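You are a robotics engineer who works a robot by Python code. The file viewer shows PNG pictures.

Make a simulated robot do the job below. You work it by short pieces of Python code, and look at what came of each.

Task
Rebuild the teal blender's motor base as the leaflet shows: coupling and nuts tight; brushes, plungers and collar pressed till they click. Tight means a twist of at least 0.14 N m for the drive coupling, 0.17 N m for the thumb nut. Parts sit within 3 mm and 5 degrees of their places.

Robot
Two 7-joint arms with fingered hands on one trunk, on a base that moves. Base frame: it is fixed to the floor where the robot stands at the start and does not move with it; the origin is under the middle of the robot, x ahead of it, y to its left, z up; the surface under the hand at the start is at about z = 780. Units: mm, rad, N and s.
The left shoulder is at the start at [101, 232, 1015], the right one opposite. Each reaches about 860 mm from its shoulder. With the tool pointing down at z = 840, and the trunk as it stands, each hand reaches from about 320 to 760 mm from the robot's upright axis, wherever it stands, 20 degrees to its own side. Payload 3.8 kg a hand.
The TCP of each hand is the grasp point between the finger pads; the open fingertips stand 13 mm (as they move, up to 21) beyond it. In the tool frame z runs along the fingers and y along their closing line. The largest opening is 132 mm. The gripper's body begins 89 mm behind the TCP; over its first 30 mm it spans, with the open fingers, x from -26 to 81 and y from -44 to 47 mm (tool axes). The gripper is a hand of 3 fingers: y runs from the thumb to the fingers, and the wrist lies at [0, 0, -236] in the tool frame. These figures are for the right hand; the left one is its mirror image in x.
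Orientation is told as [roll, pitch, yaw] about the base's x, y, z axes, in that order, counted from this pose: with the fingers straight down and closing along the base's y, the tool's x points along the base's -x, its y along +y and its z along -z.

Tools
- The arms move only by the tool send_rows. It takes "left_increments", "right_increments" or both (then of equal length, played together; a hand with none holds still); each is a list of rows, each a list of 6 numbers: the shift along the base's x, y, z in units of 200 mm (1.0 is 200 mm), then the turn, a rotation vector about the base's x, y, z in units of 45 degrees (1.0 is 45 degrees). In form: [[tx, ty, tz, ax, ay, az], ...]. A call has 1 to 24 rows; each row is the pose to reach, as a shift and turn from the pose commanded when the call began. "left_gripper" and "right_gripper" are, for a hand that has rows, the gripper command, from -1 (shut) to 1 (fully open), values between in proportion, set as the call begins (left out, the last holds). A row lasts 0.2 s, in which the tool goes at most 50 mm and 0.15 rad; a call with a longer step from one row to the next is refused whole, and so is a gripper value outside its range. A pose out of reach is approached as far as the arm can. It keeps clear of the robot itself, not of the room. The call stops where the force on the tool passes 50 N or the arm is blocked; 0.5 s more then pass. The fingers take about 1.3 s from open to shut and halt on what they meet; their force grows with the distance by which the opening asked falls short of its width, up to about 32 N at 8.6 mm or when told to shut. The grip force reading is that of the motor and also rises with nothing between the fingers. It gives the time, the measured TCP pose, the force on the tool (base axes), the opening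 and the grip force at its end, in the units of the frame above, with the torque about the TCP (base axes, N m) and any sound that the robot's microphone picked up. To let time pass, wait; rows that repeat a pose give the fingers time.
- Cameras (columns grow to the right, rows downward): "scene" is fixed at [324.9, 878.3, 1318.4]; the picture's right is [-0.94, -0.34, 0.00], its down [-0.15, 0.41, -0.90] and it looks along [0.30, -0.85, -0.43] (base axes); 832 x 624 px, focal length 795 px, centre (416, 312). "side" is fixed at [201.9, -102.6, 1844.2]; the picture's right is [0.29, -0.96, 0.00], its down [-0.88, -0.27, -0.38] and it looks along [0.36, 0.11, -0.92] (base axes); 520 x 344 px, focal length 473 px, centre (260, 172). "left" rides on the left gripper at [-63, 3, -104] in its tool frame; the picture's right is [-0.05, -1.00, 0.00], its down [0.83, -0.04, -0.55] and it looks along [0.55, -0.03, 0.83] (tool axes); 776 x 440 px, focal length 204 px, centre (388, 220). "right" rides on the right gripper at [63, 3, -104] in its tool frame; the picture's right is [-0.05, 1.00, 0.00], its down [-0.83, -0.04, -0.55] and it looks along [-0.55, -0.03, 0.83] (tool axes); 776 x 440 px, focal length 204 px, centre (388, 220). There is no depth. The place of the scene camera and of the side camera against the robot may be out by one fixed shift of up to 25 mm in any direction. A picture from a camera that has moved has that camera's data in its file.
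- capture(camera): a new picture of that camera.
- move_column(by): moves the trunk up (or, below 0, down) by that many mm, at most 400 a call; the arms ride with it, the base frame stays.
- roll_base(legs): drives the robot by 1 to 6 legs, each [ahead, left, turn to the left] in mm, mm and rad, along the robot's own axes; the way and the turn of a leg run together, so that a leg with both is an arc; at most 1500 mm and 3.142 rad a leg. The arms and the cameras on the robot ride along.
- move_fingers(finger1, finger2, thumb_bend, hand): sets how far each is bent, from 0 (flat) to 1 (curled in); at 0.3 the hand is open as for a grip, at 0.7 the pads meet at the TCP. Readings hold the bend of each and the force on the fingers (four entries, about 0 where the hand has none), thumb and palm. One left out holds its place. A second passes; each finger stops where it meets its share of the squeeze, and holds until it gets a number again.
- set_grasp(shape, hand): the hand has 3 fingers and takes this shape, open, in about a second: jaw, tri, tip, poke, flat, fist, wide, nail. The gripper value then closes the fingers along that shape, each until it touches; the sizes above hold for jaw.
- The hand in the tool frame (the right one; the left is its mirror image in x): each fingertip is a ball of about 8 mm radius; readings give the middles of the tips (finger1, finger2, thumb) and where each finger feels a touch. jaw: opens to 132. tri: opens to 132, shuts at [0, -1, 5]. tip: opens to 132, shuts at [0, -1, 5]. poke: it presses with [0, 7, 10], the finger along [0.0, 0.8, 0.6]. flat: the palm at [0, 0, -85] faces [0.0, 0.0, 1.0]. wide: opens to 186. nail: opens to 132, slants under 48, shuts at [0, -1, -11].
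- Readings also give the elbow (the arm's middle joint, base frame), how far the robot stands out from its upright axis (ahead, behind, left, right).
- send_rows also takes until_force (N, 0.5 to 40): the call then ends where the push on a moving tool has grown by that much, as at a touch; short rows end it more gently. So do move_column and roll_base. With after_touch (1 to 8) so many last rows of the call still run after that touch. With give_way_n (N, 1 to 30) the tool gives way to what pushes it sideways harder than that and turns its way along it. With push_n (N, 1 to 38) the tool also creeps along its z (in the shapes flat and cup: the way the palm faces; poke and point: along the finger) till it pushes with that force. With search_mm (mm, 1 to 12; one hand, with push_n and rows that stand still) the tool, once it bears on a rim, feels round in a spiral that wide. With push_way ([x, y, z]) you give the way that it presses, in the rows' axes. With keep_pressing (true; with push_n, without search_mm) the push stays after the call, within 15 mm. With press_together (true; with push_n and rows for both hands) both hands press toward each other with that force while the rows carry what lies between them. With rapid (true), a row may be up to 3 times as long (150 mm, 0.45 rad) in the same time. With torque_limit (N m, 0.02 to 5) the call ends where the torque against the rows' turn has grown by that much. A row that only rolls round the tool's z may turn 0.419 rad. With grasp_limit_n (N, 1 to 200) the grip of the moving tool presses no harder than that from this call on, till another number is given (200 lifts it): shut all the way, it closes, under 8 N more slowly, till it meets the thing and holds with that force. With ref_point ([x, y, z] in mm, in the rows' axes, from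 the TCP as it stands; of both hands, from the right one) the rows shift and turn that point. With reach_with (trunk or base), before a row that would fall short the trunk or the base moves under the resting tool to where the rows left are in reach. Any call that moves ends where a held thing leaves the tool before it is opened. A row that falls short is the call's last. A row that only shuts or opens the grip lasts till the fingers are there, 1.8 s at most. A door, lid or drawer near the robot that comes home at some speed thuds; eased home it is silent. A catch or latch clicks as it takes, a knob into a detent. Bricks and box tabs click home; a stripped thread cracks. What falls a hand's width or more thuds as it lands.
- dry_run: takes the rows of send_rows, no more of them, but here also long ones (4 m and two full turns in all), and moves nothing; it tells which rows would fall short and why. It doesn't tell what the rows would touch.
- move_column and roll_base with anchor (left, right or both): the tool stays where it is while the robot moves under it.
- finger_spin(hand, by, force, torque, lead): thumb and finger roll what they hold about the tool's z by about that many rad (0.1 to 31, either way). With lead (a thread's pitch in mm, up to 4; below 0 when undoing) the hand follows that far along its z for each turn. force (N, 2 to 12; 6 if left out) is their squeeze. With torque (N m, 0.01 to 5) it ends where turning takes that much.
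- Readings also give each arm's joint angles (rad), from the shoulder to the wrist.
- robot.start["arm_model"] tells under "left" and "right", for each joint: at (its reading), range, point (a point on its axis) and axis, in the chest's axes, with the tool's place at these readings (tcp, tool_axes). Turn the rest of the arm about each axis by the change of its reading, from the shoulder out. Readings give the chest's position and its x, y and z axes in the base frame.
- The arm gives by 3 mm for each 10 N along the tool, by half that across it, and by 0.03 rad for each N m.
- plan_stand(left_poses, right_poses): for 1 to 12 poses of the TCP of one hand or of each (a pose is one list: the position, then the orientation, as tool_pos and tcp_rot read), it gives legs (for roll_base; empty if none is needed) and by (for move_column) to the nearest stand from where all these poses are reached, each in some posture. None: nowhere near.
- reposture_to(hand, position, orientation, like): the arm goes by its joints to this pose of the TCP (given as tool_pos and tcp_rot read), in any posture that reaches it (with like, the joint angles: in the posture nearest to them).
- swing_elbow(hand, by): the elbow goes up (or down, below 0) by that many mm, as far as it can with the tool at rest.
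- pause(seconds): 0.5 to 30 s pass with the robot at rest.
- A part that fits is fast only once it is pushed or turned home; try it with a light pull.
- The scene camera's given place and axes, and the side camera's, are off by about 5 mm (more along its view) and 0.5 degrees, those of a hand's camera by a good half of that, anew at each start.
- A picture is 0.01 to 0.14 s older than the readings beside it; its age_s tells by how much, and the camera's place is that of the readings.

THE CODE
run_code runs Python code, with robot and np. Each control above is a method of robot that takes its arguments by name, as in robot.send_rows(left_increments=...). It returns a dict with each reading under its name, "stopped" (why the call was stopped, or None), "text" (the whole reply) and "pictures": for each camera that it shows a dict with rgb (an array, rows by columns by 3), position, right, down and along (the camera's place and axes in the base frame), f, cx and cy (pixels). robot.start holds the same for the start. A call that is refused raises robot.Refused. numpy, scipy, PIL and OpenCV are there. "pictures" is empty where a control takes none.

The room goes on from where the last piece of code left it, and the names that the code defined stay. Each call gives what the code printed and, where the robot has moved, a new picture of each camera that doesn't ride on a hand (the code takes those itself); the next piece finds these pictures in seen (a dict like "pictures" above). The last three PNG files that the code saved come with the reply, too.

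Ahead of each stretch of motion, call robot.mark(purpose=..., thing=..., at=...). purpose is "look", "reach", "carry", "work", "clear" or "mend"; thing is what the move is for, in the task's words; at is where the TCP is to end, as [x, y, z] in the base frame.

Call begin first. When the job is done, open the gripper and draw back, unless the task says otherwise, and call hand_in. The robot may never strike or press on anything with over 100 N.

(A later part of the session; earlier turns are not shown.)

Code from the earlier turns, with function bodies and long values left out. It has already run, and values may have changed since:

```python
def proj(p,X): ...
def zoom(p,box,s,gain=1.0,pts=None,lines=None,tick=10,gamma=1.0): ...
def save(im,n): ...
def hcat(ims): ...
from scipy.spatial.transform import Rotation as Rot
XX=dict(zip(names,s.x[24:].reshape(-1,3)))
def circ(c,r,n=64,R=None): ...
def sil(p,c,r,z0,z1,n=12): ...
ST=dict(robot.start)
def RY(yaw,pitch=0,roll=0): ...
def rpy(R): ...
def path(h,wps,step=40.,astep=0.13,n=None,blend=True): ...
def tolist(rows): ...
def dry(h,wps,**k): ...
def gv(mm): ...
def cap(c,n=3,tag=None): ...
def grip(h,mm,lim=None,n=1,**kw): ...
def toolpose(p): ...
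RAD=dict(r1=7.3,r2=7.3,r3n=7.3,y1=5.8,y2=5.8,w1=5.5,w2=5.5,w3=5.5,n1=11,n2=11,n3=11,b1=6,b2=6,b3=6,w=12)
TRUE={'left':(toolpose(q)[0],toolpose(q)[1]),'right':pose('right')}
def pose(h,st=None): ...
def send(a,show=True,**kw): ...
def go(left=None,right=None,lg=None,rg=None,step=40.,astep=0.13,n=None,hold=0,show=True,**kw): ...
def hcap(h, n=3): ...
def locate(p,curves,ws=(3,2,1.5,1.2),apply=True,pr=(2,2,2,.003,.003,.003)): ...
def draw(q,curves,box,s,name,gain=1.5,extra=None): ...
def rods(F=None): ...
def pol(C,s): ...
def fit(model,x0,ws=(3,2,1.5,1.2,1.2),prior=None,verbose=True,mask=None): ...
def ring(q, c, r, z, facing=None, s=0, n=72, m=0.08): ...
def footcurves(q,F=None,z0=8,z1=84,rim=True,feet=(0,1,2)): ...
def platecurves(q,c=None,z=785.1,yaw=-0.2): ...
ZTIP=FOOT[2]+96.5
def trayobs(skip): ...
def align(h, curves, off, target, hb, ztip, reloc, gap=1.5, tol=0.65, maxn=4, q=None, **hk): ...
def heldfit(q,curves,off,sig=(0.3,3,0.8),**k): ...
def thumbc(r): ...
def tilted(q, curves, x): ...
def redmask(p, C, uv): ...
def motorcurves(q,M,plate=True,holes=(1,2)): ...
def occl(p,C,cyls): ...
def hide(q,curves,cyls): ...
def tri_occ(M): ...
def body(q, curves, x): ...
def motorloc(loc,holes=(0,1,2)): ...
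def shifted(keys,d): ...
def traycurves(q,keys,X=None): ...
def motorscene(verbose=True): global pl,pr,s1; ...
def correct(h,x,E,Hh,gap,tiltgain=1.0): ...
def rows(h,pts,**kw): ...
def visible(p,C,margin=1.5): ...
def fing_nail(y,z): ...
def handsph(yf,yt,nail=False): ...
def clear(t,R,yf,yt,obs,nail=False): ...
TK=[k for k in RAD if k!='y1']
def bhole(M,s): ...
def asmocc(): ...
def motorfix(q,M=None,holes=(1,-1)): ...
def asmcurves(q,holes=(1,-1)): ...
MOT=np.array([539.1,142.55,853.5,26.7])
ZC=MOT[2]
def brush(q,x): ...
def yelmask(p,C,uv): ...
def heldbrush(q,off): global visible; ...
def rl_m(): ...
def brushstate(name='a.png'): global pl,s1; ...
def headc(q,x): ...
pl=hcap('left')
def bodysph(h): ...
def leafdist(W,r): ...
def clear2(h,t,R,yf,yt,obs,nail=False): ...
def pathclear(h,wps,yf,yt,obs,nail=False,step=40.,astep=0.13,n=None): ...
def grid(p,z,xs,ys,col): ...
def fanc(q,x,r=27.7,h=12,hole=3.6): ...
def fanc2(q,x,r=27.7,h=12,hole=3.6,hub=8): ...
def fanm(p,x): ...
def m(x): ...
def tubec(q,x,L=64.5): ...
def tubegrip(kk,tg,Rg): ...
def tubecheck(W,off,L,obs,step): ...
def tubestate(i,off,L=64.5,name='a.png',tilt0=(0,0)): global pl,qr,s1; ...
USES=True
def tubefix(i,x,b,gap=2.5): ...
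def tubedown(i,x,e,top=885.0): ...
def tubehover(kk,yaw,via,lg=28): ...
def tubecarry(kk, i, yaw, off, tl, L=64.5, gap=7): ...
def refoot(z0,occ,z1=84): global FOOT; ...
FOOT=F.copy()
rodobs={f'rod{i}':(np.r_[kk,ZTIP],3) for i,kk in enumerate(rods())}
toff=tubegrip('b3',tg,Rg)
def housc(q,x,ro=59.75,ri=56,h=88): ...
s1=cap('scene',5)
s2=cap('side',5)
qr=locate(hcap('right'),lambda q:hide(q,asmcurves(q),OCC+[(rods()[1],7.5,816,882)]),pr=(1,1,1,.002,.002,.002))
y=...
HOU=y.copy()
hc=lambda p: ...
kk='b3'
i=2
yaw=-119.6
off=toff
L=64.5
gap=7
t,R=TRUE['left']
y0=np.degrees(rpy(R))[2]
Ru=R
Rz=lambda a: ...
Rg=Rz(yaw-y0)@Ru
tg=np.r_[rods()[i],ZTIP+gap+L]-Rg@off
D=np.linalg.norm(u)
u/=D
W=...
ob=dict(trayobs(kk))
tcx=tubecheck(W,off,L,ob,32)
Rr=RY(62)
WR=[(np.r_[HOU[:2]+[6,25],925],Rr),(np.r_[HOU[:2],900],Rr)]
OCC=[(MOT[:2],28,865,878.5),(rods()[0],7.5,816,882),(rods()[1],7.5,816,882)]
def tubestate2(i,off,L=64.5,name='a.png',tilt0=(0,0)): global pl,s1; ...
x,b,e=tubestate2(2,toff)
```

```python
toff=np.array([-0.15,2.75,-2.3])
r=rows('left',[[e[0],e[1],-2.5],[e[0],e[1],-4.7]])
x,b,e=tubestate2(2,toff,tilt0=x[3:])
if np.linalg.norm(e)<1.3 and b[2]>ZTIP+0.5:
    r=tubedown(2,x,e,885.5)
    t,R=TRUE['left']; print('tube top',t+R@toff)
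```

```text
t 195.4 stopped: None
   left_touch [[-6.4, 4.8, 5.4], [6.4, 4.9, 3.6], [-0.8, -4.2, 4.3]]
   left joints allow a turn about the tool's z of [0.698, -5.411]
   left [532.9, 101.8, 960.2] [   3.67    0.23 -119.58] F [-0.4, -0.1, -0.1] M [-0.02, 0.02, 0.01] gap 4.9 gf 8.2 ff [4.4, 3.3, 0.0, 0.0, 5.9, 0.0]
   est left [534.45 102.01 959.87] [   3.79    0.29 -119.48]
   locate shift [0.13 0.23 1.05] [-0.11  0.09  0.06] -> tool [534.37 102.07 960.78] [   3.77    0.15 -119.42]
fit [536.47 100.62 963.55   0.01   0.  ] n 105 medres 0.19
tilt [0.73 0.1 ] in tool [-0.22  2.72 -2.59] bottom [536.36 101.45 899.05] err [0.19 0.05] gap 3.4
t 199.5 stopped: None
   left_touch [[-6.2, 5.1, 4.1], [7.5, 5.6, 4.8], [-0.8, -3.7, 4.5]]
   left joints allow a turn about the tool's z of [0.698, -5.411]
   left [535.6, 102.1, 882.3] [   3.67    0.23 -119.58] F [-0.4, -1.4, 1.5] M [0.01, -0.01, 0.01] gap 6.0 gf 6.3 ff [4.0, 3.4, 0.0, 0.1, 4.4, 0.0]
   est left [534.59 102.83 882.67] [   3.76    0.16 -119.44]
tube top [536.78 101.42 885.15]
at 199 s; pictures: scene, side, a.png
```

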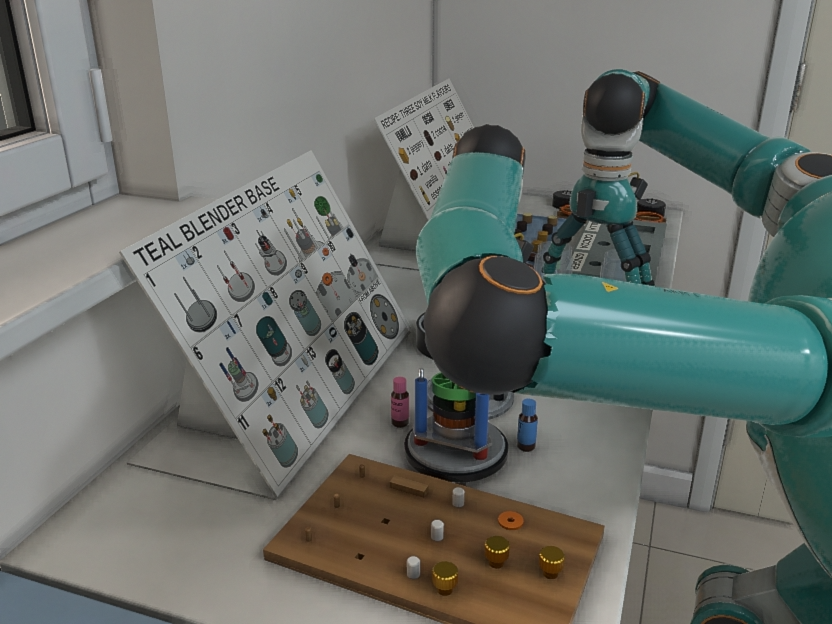

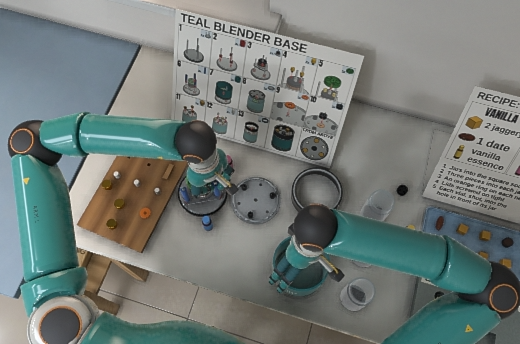

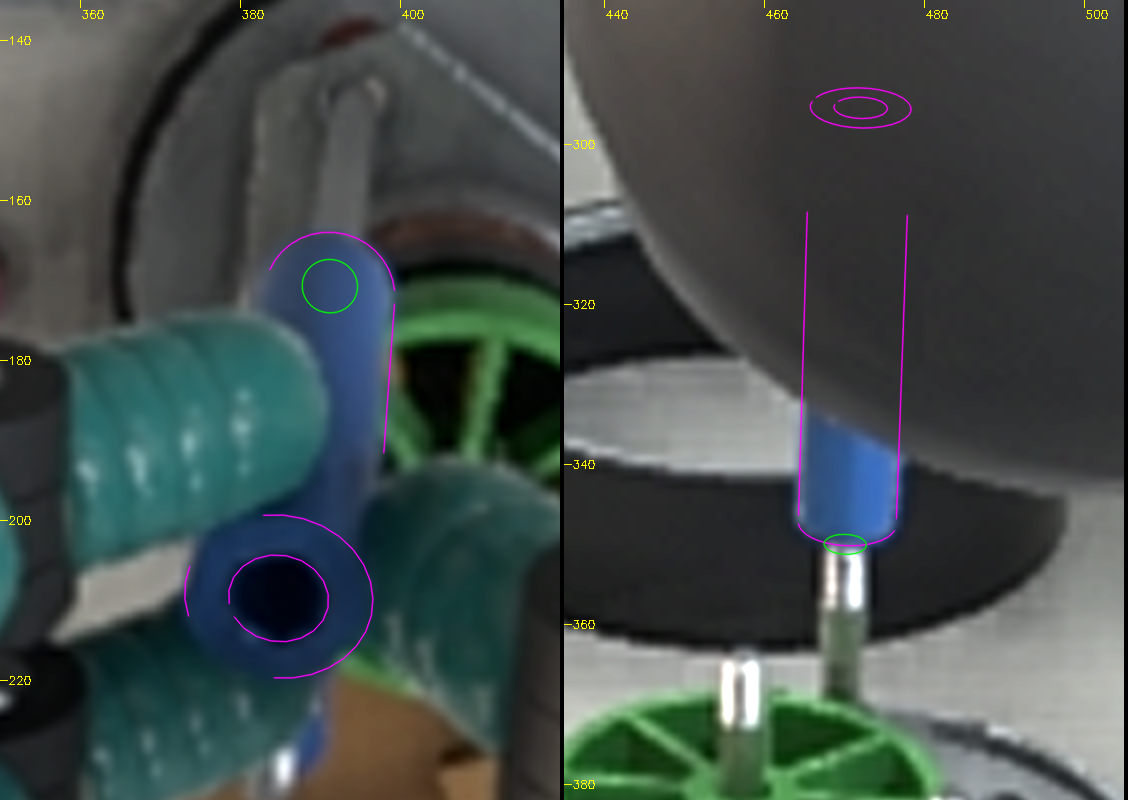

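```python
qr=hcap('right')
hc=lambda p,y=HOU:housc(p,y[:3],y[3],y[4],y[2]-781)
qr=locate(qr,lambda q:hc(q)+platecurves(q),ws=(4,3,2,1.5,1.2))
print(ST['right_fingertips'])
draw(qr,hc(qr)+platecurves(qr),(150,20,630,400),3,'a.png',1.0)
XX['w']
for yaw in range(-150,100,15):
    Rg=RY(yaw); tg=np.r_[XX['w'][:2],791.]-Rg@np.array([0.5,1.3,0])
    print(yaw,list(clear2('left',tg,Rg,26,27,trayobs('w'),True).items())[:2])
```

```text
locate shift [-0.25  0.5   0.68] [ 0.03 -0.18  0.01] -> tool [ 429.26 -126.4   900.92] [-0.17 -0.2  61.97]
[[11.7, 73.8, 4.9], [-11.7, 74.1, 3.5], [-0.1, -75.0, 3.9]]
-150 [('n3', 5.5), ('n2', 10.3)]
-135 [('n3', 3.3), ('w1', 7.7)]
-120 [('w1', -2.3), ('n3', 11.1)]
-105 [('w1', -1.6), ('n3', 23.9)]
-90 [('w1', -2.9), ('w2', 21.8)]
-75 [('w1', -1.2), ('w2', 13.6)]
-60 [('w1', 9.7), ('w2', 13.3)]
-45 [('n2', 11.5), ('w2', 12.5)]
-30 [('n2', -1.3), ('w2', 14.4)]
-15 [('n2', -8.8), ('w2', 23.4)]
0 [('n2', -4.5), ('n3', 18.9)]
15 [('n2', -9.1), ('n3', 7.9)]
30 [('n2', -2.5), ('n3', 3.8)]
45 [('n3', 5.6), ('n2', 10.2)]
60 [('n3', 4.3), ('w1', 6.2)]
75 [('w1', -3.5), ('n3', 12.3)]
90 [('w1', -1.2), ('n3', 24.7)]
at 199 s; pictures: a.png
```

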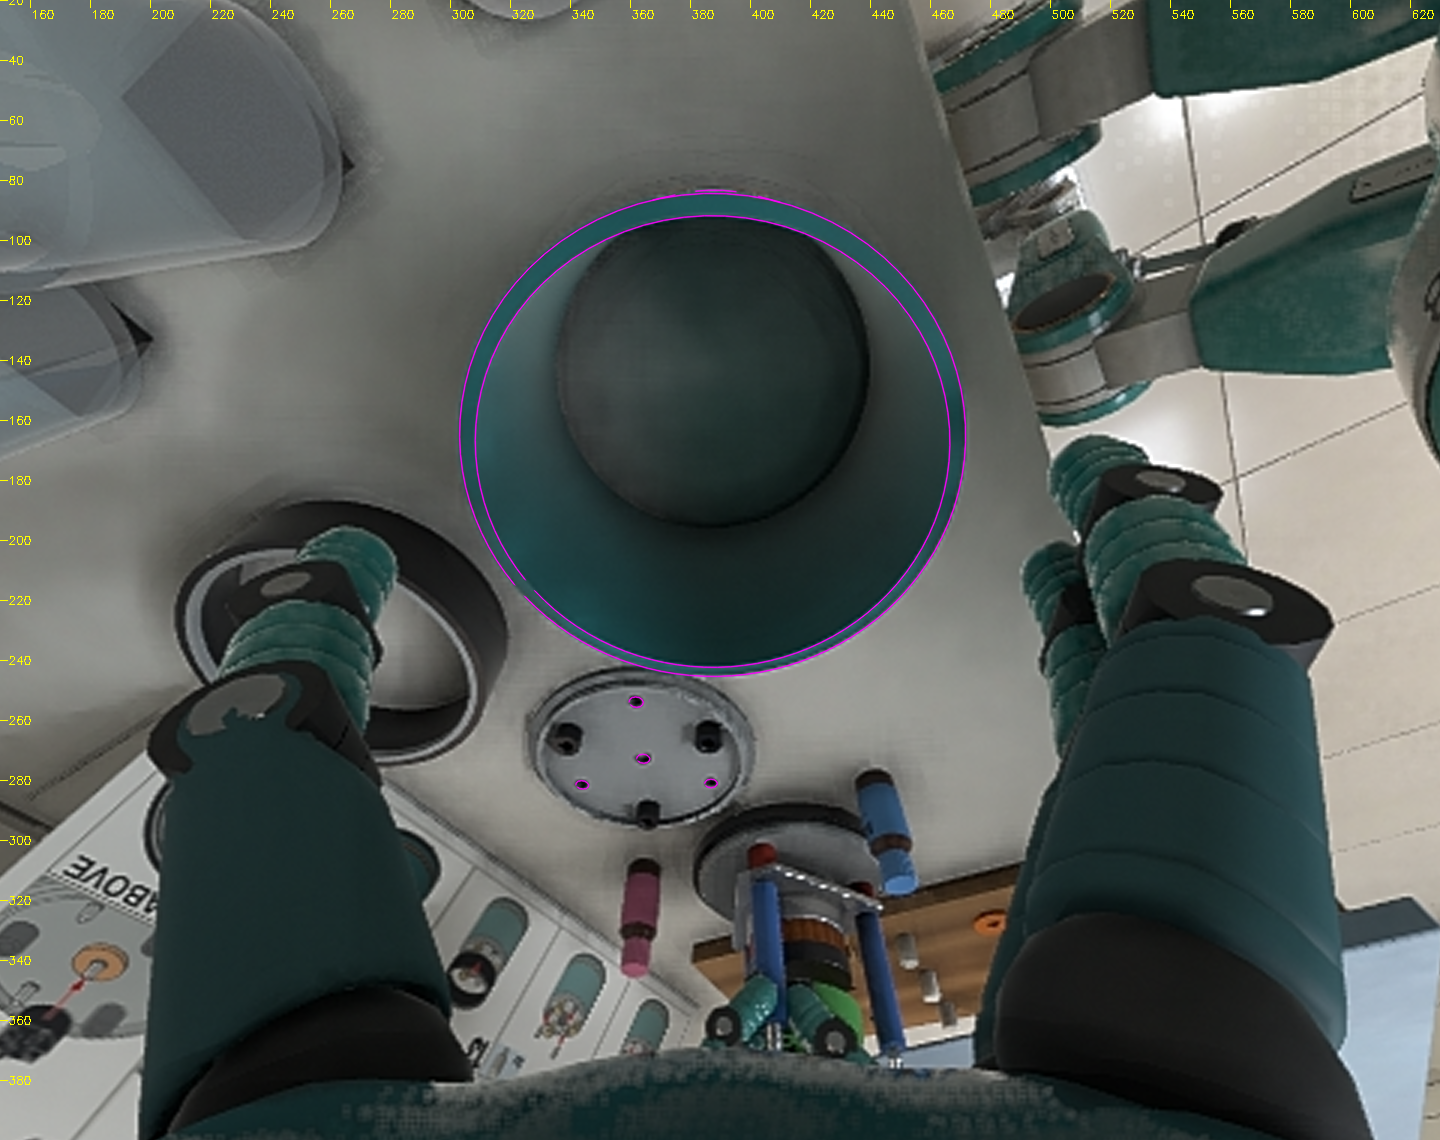

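```python
t,R=TRUE['left']
robot.mark(purpose='clear',thing='blue tube',at=[float(t[0]),float(t[1]),920.0])
r=send({'left_increments':tolist([list(np.array(p)/200)+[0,0,0] for p in [[0,0,-0.5],[0,0,4],[0,0,18]]]),'left_gripper':gv(22)})
t,R=TRUE['left']
W=[(t+[0,0,28],R),(np.array([490,190,932.]),RY(-90)),(np.array([405,295,890.]),RY(-50))]
ob=dict(trayobs('')); ob.update(rodobs); ob['shaft']=(np.r_[MOT[:2],ZC+44],3)
pc=pathclear('left',W,20,21,ob,False,step=35); print(pc); assert min(v[0] for v in pc[1].values())>3
assert 'every row' in dry('left',W,step=35)['text']
Rr=RY(62); tg=np.r_[HOU[:2],861.5]
robot.mark(purpose='reach',thing='housing',at=[float(v) for v in tg])
go(left=W,right=[(tg+[0,0,20],Rr),(tg,Rr)],step=35)
r=grip('right',100,20,n=2)
qr=hcap('right'); hoff=np.array([0,0.3,-6.3])
hous=lambda q,x:housc(q,x,HOU[3],HOU[4],86.8)[:2]+[ring(q,x[:2],HOU[4],x[2]-86.8,False,0,90)]
qr=locate(qr,lambda q:platecurves(q)+hide(q,footcurves(q,z0=83,z1=86,feet=()),asmocc())+traycurves(q,TK))
t,R=toolpose(qr)
x=fit(lambda x:[(qr,C) for C in tilted(qr,hous,x)],np.r_[t+R@hoff,0,0],prior=(3,3,1,.02,.02)); hoff=R.T@(x[:3]-t); print(hoff,np.degrees(x[3:]))
draw(qr,tilted(qr,hous,x)+platecurves(qr),(200,60,580,380),3.5,'a.png',1.0)
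```

```text
t 201.4 stopped: None
   left joints allow a turn about the tool's z of [0.698, -5.411]
   left [535.5, 103.4, 901.1] [   3.67    0.23 -119.58] F [-0.2, 0.4, 0.4] M [0.02, 0.0, 0.01] gap 22.5 gf 0.1 ff [0.0, 0.0, 0.0, 0.0, 0.1, 0.0]
   est left [534.62 102.85 900.69] [   3.75    0.16 -119.45]
(12, {'rod2': (11.0, array([535., 103., 904.])), 'shaft': (20.3, array([519., 133., 930.])), 'rod1': (22.7, array([491., 185., 930.])), 'rod0': (39.5, array([517., 138., 930.]))})
12 every row is in reach
left fingertips at the last pose, as now bent (base frame): [[427.0, 298.0, 885.0], [411.0, 316.0, 885.0], [389.0, 282.0, 886.0]]
t 204.2 stopped: None
   left joints allow a turn about the tool's z of [1.571, -4.363]
   right joints allow a turn about the tool's z of [4.014, -2.094]
   left [404.8, 293.5, 890.1] [ -0.11   0.06 -50.13] F [0.6, 0.0, 0.5] M [0.01, 0.02, 0.0] gap 22.5 gf 0.2 ff [0.0, 0.0, 0.0, 0.1, 0.1, 0.1]
   right [427.4, -127.5, 862.1] [-0.11 -0.46 61.82] F [0.3, 0.7, 0.4] M [-0.02, -0.01, 0.0] gap 130.4 gf 0.0 ff [0.1, 0.0, 0.0, 0.1, 0.0, 0.0]
   est left [404.92 294.4  890.04] [ -0.05   0.02 -50.05]
   est right [ 429.03 -126.69  861.54] [-0.01 -0.03 61.99]
t 205.5 stopped: None
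   left_mean force [-0.1, 0.2, 0.05]
   right_mean force [0.21, -0.02, 0.79]
   right_touch [[10.2, 59.6, 5.9], [-9.4, 59.2, 5.7], [0.3, -59.2, 1.1]]
   right joints allow a turn about the tool's z of [4.014, -2.094]
   right [427.6, -127.5, 862.4] [-0.11 -0.17 61.88] F [-0.2, 0.6, 2.1] M [-0.05, -0.1, -0.01] gap 114.4 gf 19.4 ff [10.0, 9.0, 0.0, 0.0, 19.3, 0.0]
   tips [[12.2, 64.5, 5.7], [-12.7, 64.0, 5.5], [0.3, -64.8, 5.0]] [0.36, 0.36, 0.36]
   locate shift [ 0.18 -0.17 -0.86] [-0.03  0.01  0.03] -> tool [ 429.17 -126.9   860.64] [-0.01 -0.   62.02]
fit [ 429.48 -126.32  866.87   -0.     -0.  ] n 232 medres 0.18
[-0.65 -0.   -6.23] [-0.08 -0.03]
at 206 s; pictures: scene, side, a.png
```

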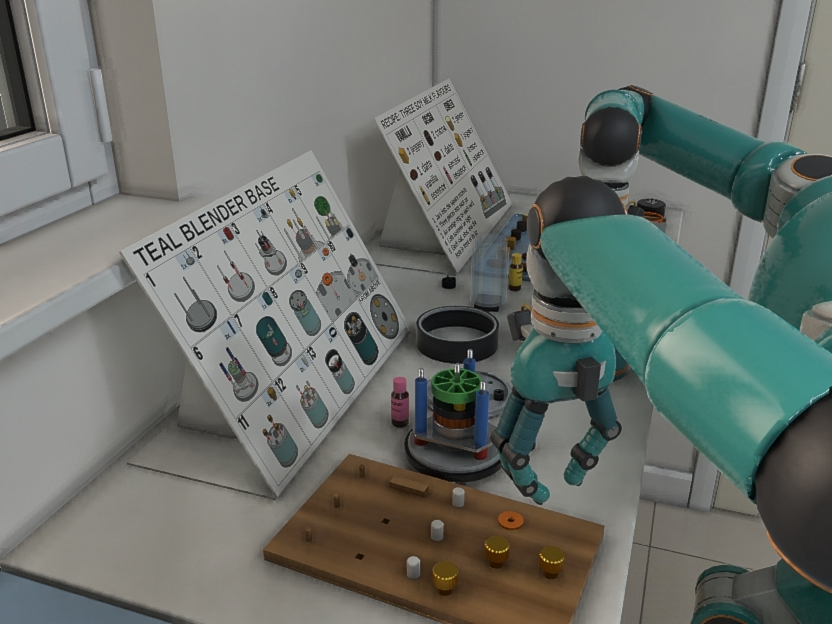

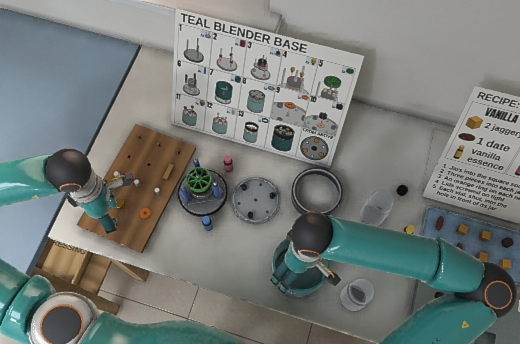

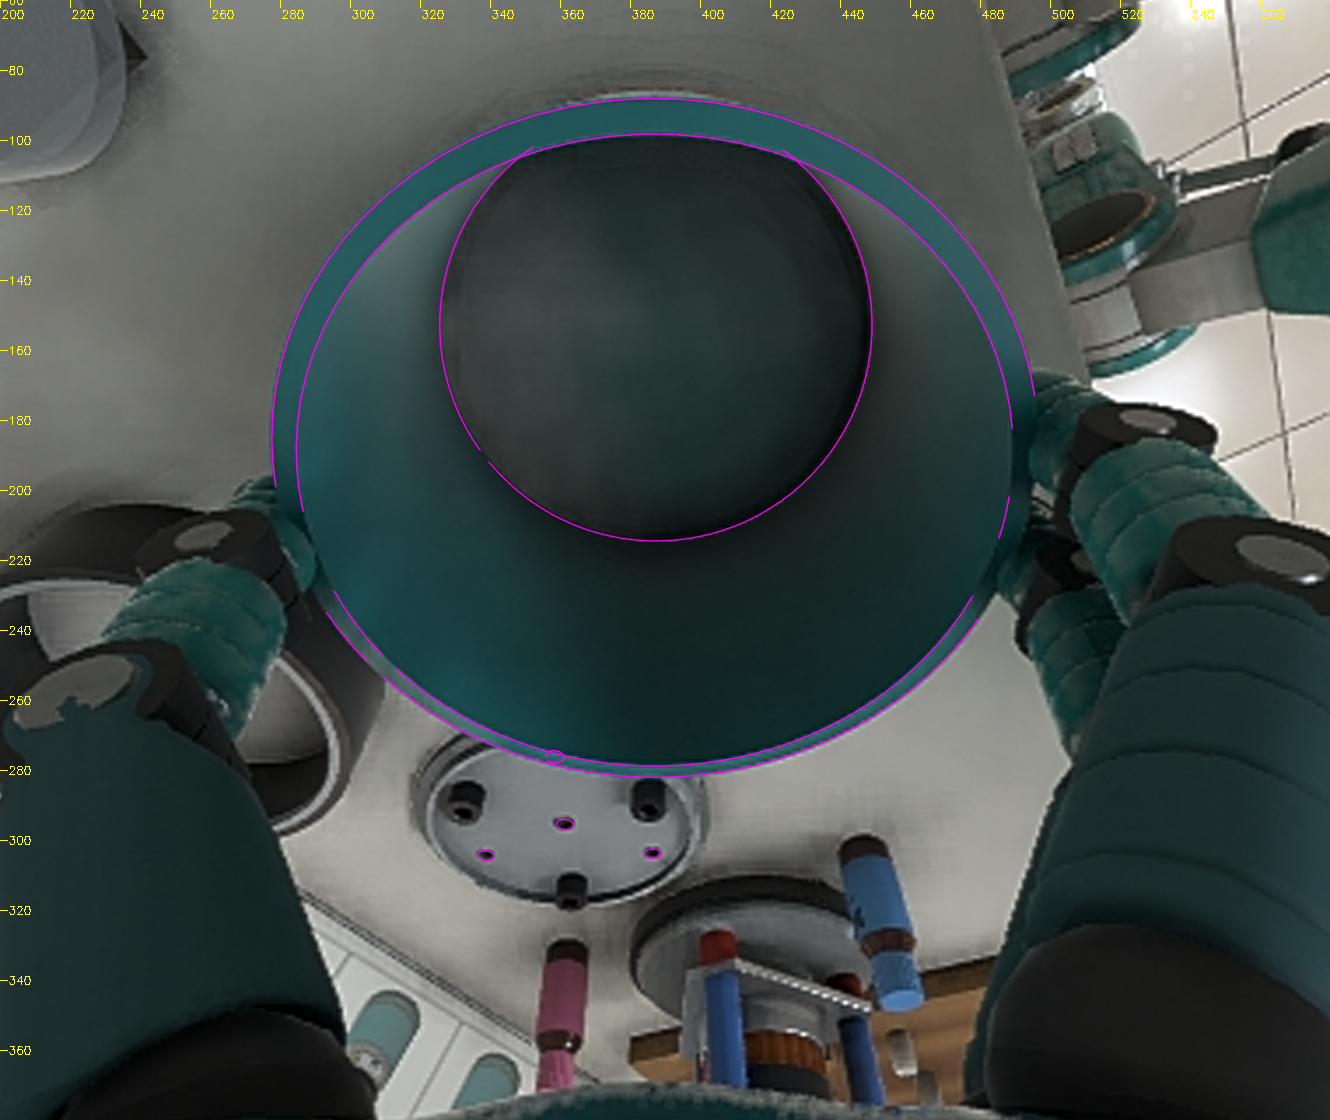

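```python
t,R=TRUE['right']; Rr=RY(78); hoff=np.array([-0.5,0.1,-6.5]); HH=86.8
tg=np.r_[FOOT[:2],868+HH]-Rr@hoff
W=[(t+[0,0,15],R),(t+[3,8,70],R),(np.array([465,-30,985.]),RY(68)),(np.r_[tg[:2]+[-12,-30],1003],RY(77)),(np.r_[tg[:2],996],Rr),(np.r_[tg[:2],975],Rr),(tg,Rr)]
p0,Ra=pose('right')
for rr in path('right',W,32,0.13):
    p=p0+np.array(rr[:3])*200; print(np.round(p),'bottom',round(p[2]+6.5-HH),'d',round(np.linalg.norm(p[:2]-FOOT[:2])),end=' | ')
assert 'every row' in dry('right',W+[(tg-[0,0,76],Rr)],step=32)['text']
robot.mark(purpose='carry',thing='housing',at=[float(tg[0]),float(tg[1]),873.5])
go(right=W,step=32,hold=1)
def houstate(name='a.png',tilt0=(0,0)):
    global qr,s1
    t,R=TRUE['right']; x0=np.r_[t+R@hoff,tilt0]; qr=hcap('right'); s1=cap('scene',5)
    def inside(q,curves,x):
        # keep points seen through the housing's lower opening, or clear outside it
        o=[]
        for C in curves:
            P=np.asarray(C); c=q['position']; ok=np.ones(len(P),bool); rad=[]
            for z in np.linspace(x[2],x[2]-HH,7):
                s=(z-c[2])/(P[:,2]-c[2]); pz=c+s[:,None]*(P-c); rad.append(np.where(s<=1.0001,np.linalg.norm(pz[:,:2]-x[:2],axis=1),np.nan))
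            rad=np.array(rad); ok=(np.nan_to_num(rad,nan=0).max(0)<54.5)|(np.nan_to_num(rad,nan=999).min(0)>62)
            D=pol(P,getattr(C,'pol',0)); D.ok=getattr(C,'ok',np.ones(len(P),bool))&ok; o.append(D)
        return o
    def lm(q):
        o=platecurves(q)+traycurves(q,TK)+hide(q,footcurves(q,z0=84,z1=94,feet=()),asmocc()+OCC)
        for kk in rods(): o+=[ring(q,kk,6.95,881.2,None,0,24)]
        o+=[ring(q,MOT[:2],27.5,878.2,False,0,60)]
        return inside(q,o,x0)
    qr=locate(qr,lm); t,R=toolpose(qr); x0=np.r_[t+R@hoff,tilt0]
    hs=lambda q,z:[ring(q,z[:2],HOU[3],z[2]-HH,True,0,90)]+sil(q,z[:2],HOU[3],z[2]-HH+8,z[2]-20,14)
    def m(x):
        o=[(qr,C) for C in tilted(qr,hous,x)]
        for C in tilted(s1,hs,x):
            uv=proj(s1,np.asarray(C)); C.ok=C.ok&(uv[:,0]<490); o.append((s1,C))
        return o
    x=fit(m,x0,prior=(3,3,1,.02,.02)); ax=Rot.from_rotvec([x[3],x[4],0]).as_matrix()[:,2]; b=x[:3]-HH*ax; e=FOOT[:2]-b[:2]
    print('tilt',np.degrees(x[3:]),'in tool',R.T@(x[:3]-t),'bottom',b,'err',e)
    u=proj(s1,b)
    save(hcat([draw(qr,tilted(qr,hous,x)+lm(qr),(260,50,520,300),4,None,1.1),draw(s1,tilted(s1,hs,x)+footcurves(s1,feet=())[:3],(385,u[1]-100,530,490),1000/(590-u[1]),None,1.5)]),name)
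    return x,b,e
OCC=[(MOT[:2],28,865,878.5)]+[(kk,7.5,816,881) for kk in rods()]
x,b,e=houstate()
```

```text
[ 429. -127.  873.] bottom 793 d 290 | [ 430. -124.  899.] bottom 819 d 287 | [ 433. -116.  927.] bottom 847 d 279 | [441. -95. 945.] bottom 865 d 256 | [450. -70. 961.] bottom 880 d 230 | [460. -45. 976.] bottom 896 d 203 | [470. -18. 986.] bottom 906 d 174 | [482.  10. 990.] bottom 910 d 144 | [495.  38. 994.] bottom 913 d 113 | [507.  66. 997.] bottom 917 d 83 | [ 519.   94. 1001.] bottom 920 d 52 | [ 531.  122. 1000.] bottom 920 d 22 | [538. 140. 985.] bottom 905 d 3 | [539. 142. 961.] bottom 880 d 1 | [539. 142. 948.] bottom 868 d 1 | 17 every row is in reach
right fingertips at the last pose, as now bent (base frame): [[473.0, 143.0, 867.0], [478.0, 167.0, 867.0], [602.0, 128.0, 868.0]]
t 208.9 stopped: None
   right_touch [[9.9, 58.6, 6.4], [-9.8, 58.9, 5.7], [-0.6, -58.7, 1.3]]
   right joints allow a turn about the tool's z of [4.712, -1.396]
   right [537.1, 141.6, 948.9] [-0.17  0.   78.04] F [-0.3, 0.1, -0.9] M [-0.01, -0.03, -0.01] gap 113.9 gf 19.9 ff [10.0, 9.4, 0.0, 0.1, 19.0, 0.0]
   est right [538.08 141.74 948.54] [-0.07 -0.   78.01]
   locate shift [-0.98  0.19 -1.71] [-0.06 -0.12  0.07] -> tool [537.27 141.83 946.8 ] [-0.2   0.03 78.08]
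fit [537.41 142.54 952.87  -0.     0.  ] n 273 medres 0.26
tilt [-0.16  0.01] in tool [-0.72 -0.01 -6.08] bottom [537.4  142.3  866.07] err [1.34 0.03]
at 209 s; pictures: scene, side, a.png
```

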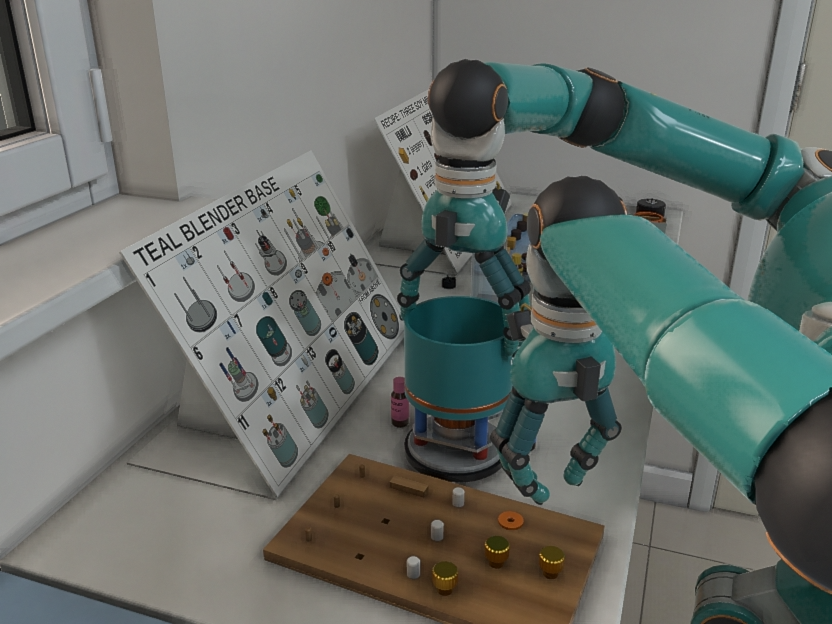

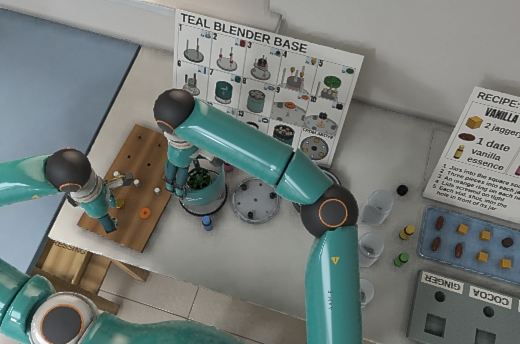

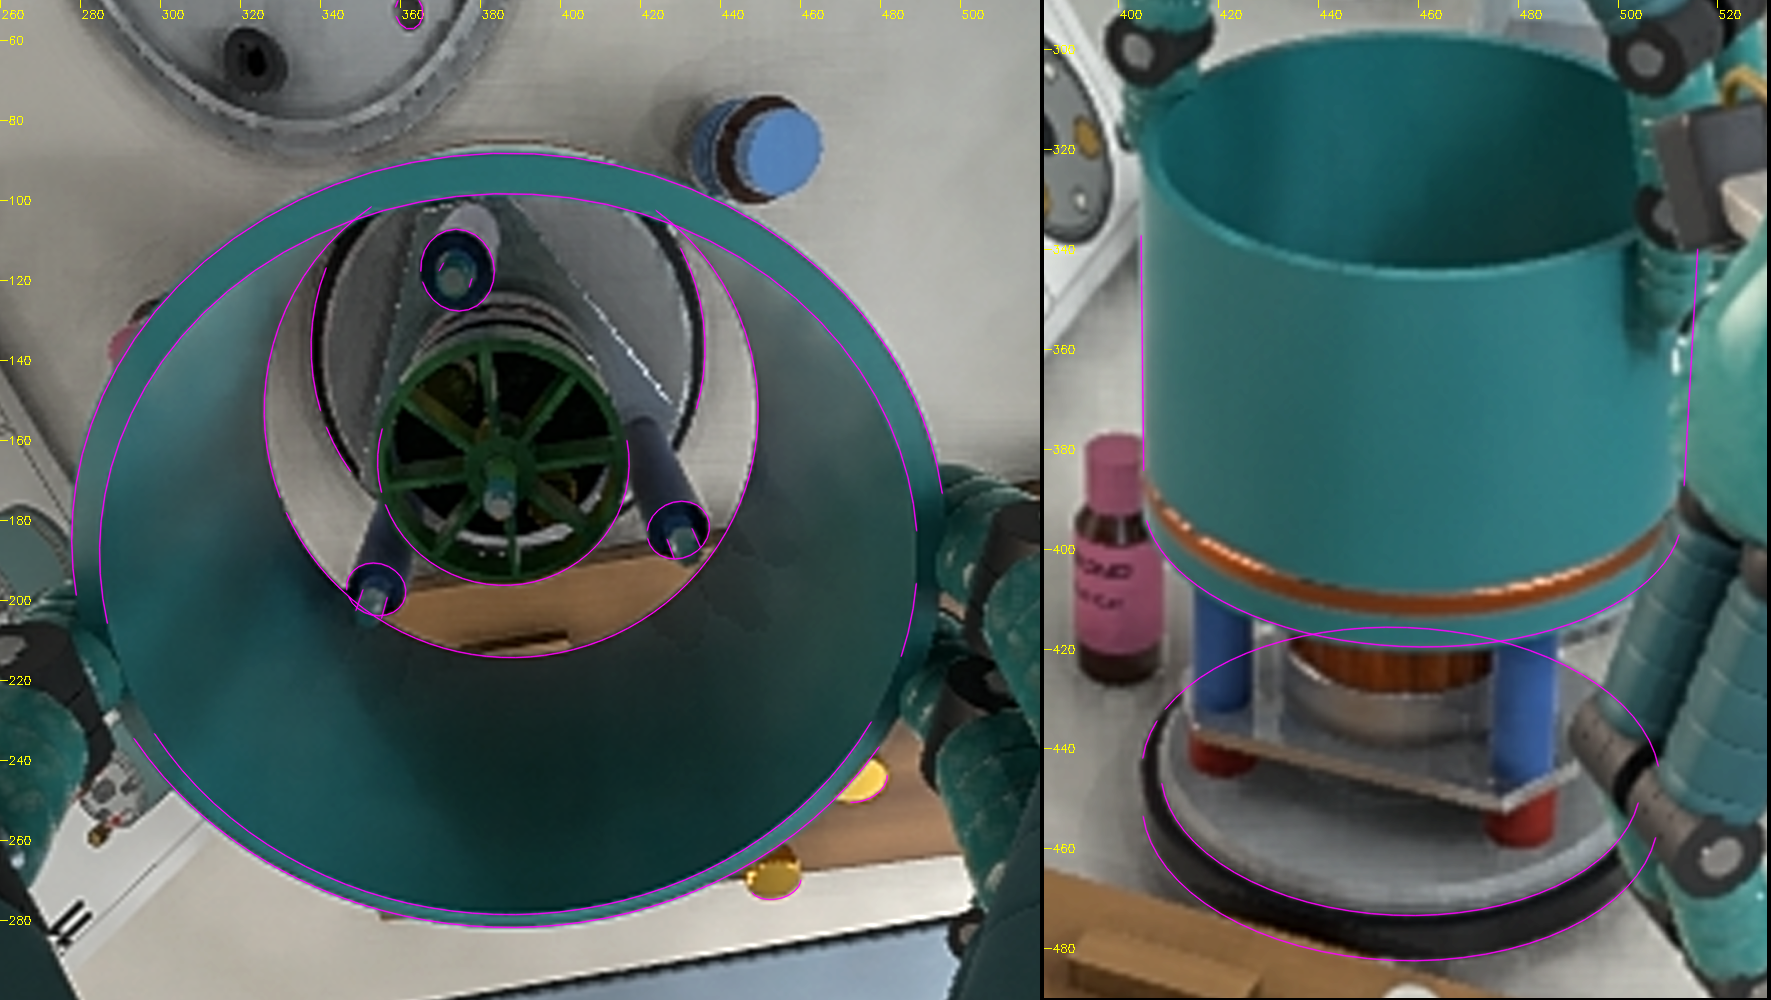

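```python
hoff=np.array([-0.65,0,-6.2]); D=b[2]-802.7
r=rows('right',[[e[0]*min(1,f*3),e[1]*min(1,f*3),-D*f] for f in (0.12,0.32,0.54,0.74,0.89,0.97,1,1)])
x,b,e=houstate()
```

```text
t 210.7 stopped: None
   right_touch [[9.7, 57.6, 5.5], [-9.9, 58.2, 6.2], [0.0, -59.3, 0.2]]
   right joints allow a turn about the tool's z of [4.887, -1.396]
   right [539.3, 141.1, 886.4] [-0.06 -0.11 78.04] F [-0.6, -0.1, -0.9] M [-0.01, -0.05, 0.0] gap 113.0 gf 20.3 ff [10.2, 9.4, 0.0, 0.1, 19.3, 0.0]
   est right [538.69 141.78 883.74] [-0.18  0.02 78.08]
   locate shift [ 0.7  -0.22  0.75] [ 0.02  0.04 -0.05] -> tool [539.37 141.58 884.49] [-0.14  0.01 78.03]
fit [540.16 142.06 890.61   0.01  -0.  ] n 262 medres 0.22
tilt [ 0.39 -0.15] in tool [-0.63 -0.68 -6.12] bottom [540.37 142.64 803.81] err [-1.63 -0.31]
at 211 s; pictures: scene, side, a.png
```

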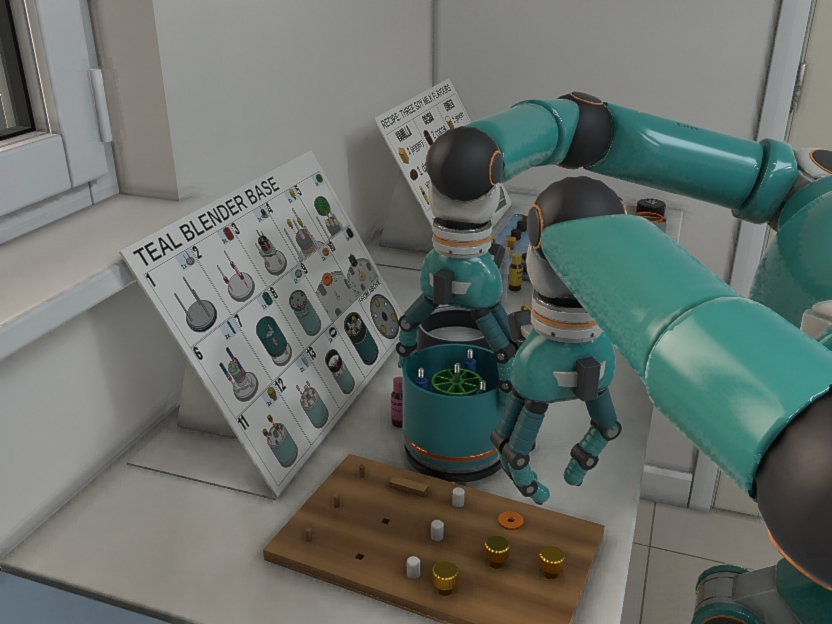

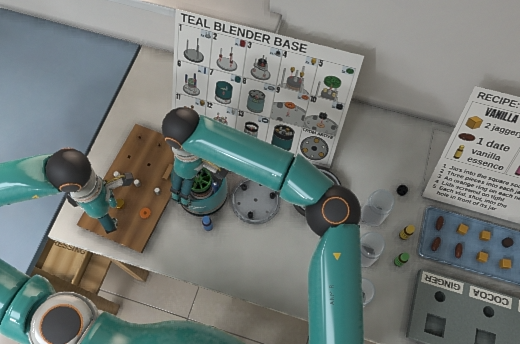

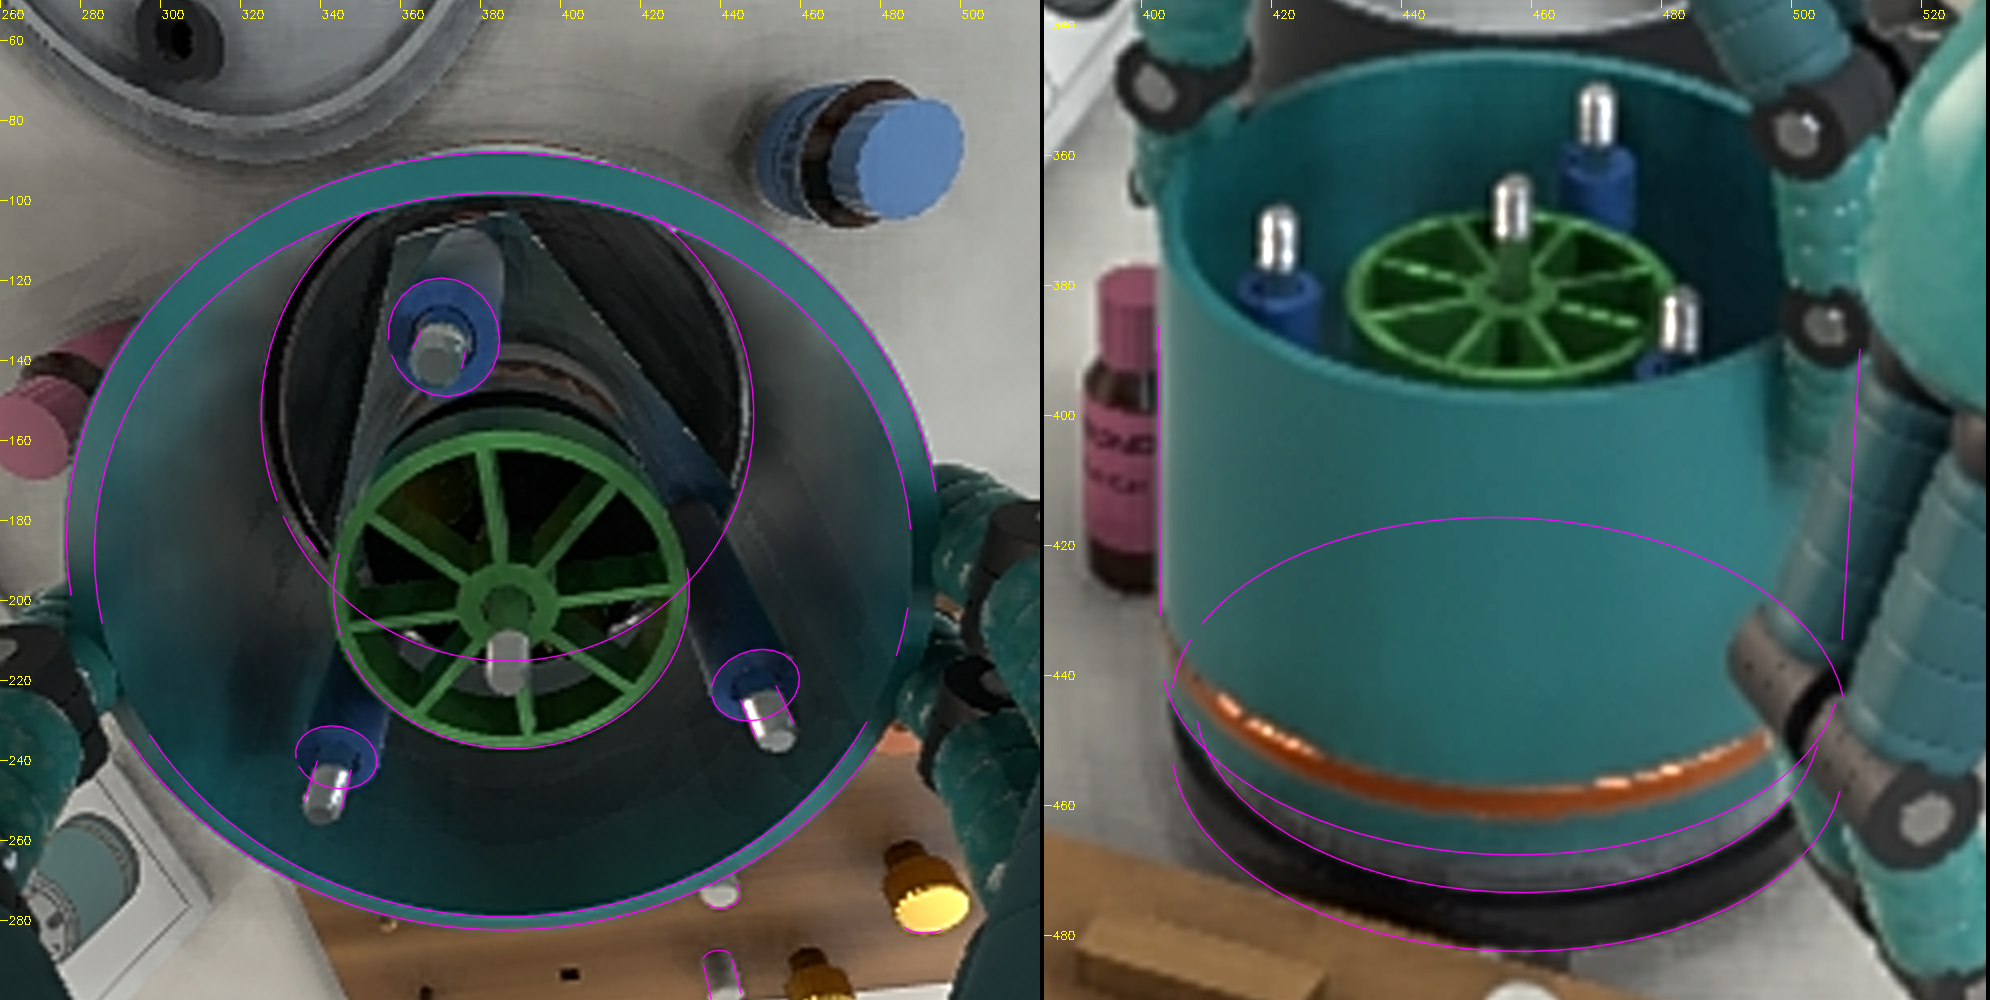

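```python
hoff=np.array([-0.63,-0.68,-6.15])
r=rows('right',[[e[0],e[1],-1.2],[e[0],e[1],-2.5]])
x,b,e=houstate()
if np.linalg.norm(e)<1.2:
    D=b[2]-792.0
    r=rows('right',[[e[0],e[1],-z] for z in (0.5,1.8,3.3,5.3,7.3,D)],until_force=4)
    x,b,e=houstate()
```

```text
t 211.4 stopped: None
   right_touch [[10.6, 58.2, 5.7], [-10.0, 57.5, 5.4], [0.1, -59.9, 0.8]]
   right joints allow a turn about the tool's z of [4.887, -1.396]
   right [537.8, 139.8, 883.5] [-0.06 -0.11 78.04] F [-0.5, 0.5, -1.5] M [-0.02, 0.0, 0.0] gap 112.9 gf 20.1 ff [10.4, 9.4, 0.1, 0.0, 19.4, 0.0]
   est right [537.74 141.27 882.  ] [-0.14  0.01 78.03]
   locate shift [-0.02 -0.29 -0.32] [ 0.07 -0.06 -0.06] -> tool [537.91 141.08 881.77] [-0.19 -0.07 77.97]
fit [538.78 141.56 887.97   0.01  -0.  ] n 258 medres 0.23
tilt [ 0.39 -0.03] in tool [-0.66 -0.76 -6.21] bottom [538.82 142.15 801.18] err [-0.07  0.18]
t 213.0 stopped: None
   right_touch [[9.9, 58.8, 6.2], [-9.8, 58.6, 6.0], [0.1, -59.8, 0.7]]
   right joints allow a turn about the tool's z of [4.887, -1.396]
   right [537.7, 141.4, 875.6] [-0.06 -0.23 78.09] F [0.7, -0.3, 2.3] M [0.05, 0.08, 0.03] gap 112.8 gf 20.3 ff [10.2, 9.2, 0.0, 0.0, 19.3, 0.0]
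   est right [537.83 141.27 872.64] [-0.18 -0.07 77.97]
   locate shift [0.87 0.33 1.63] [-0.01  0.23  0.03] -> tool [538.26 141.57 874.19] [ 0.04 -0.01 78.  ]
fit [539.1  142.05 880.59   0.01   0.  ] n 255 medres 0.23
tilt [0.38 0.03] in tool [-0.65 -0.71 -6.41] bottom [539.05 142.63 793.79] err [-0.31 -0.29]
at 213 s; pictures: scene, side
```

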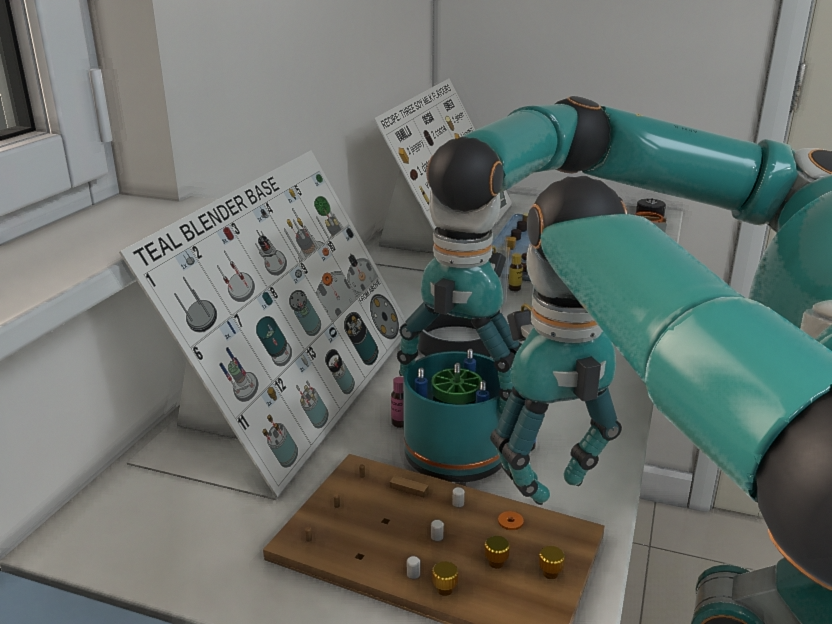

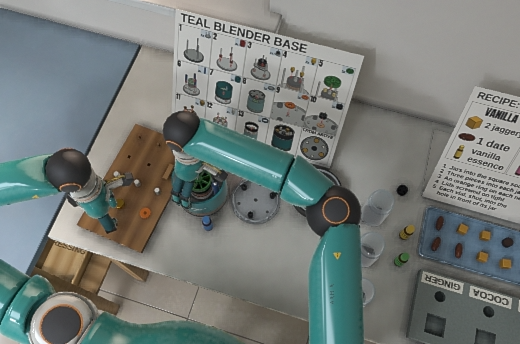

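```python
t,R=TRUE['right']; Rr=RY(92); pc=XX['pc'][:2]
W=[(t+[0,0,2],R),(t+[0,0,42],R),(np.r_[t[:2]+[6,-50],925],RY(84)),(np.r_[pc+[0,8],905],Rr),(np.r_[pc,870],Rr),(np.r_[pc,835],Rr)]
OB={'housing':(np.r_[FOOT[:2],880.5],60),'shaft':(np.r_[MOT[:2],ZC+44],3),'pink':(XX['pb'],12),'blue':(XX['bb'],12),'collar':(np.array([614,-118,817.]),60),**rodobs}
print(pathclear('right',W,74,75,OB,step=30)); print(clear2('right',np.r_[pc,797.5],Rr,74,75,OB))
assert 'every row' in dry('right',W+[(np.r_[pc,797],Rr)],step=30)['text']
robot.mark(purpose='clear',thing='housing',at=[float(t[0]),float(t[1]),915.0])
send({'right_increments':[[0]*6],'right_gripper':1.0})
robot.mark(purpose='reach',thing='top plate',at=[float(pc[0]),float(pc[1]),798.0])
go(right=W,step=30)
qr=locate(hcap('right',6),lambda q:platecurves(q))
save(zoom(qr,(280,70,500,270),6,1.2,tick=20),'a.png')
s1=cap('scene',4); save(zoom(s1,(385,300,540,490),6,1.5),'b.png')
```

```text
(10, {'housing': (3.4, array([538., 142., 877.])), 'rod1': (16.6, array([538., 142., 877.])), 'pink': (26.1, array([538., 142., 877.])), 'rod0': (30.4, array([538., 142., 877.]))})
{'housing': 23.3, 'rod2': 31.7, 'leaflet': 45.4, 'blue': 60.4}
11 every row is in reach
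right fingertips at the last pose, as now bent (base frame): [[497.0, 2.0, 790.0], [496.0, 26.0, 790.0], [626.0, 18.0, 793.0]]
t 214.2 stopped: None
   left_mean force [-0.05, 0.14, 0.19]
   right_mean force [0.26, 0.02, 0.88]
   right joints allow a turn about the tool's z of [4.887, -1.396]
   right [537.2, 141.4, 874.4] [-0.17 -0.23 78.09] F [0.6, -0.1, 0.4] M [0.03, 0.02, -0.02] gap 131.7 gf 0.1 ff [0.0, 0.1, 0.0, 0.0, 0.0, 0.1]
   est right [538.26 141.57 874.19] [ 0.04 -0.01 78.  ]
t 216.6 stopped: None
   right joints allow a turn about the tool's z of [5.236, -1.222]
   right [559.6, 16.8, 834.6] [-0.11 -0.11 91.9 ] F [-0.6, -0.7, 0.0] M [0.01, 0.04, -0.01] gap 131.0 gf 0.0 ff [0.0, 0.0, 0.1, 0.0, 0.0, 0.0]
   est right [560.02  16.39 834.89] [-0.03 -0.03 91.97]
   locate shift [-0.35  0.45 -0.97] [ 0.01  0.03 -0.05] -> tool [559.7   16.87 833.93] [-0.   -0.04 91.92]
at 217 s; pictures: scene, side, a.png, b.png
```

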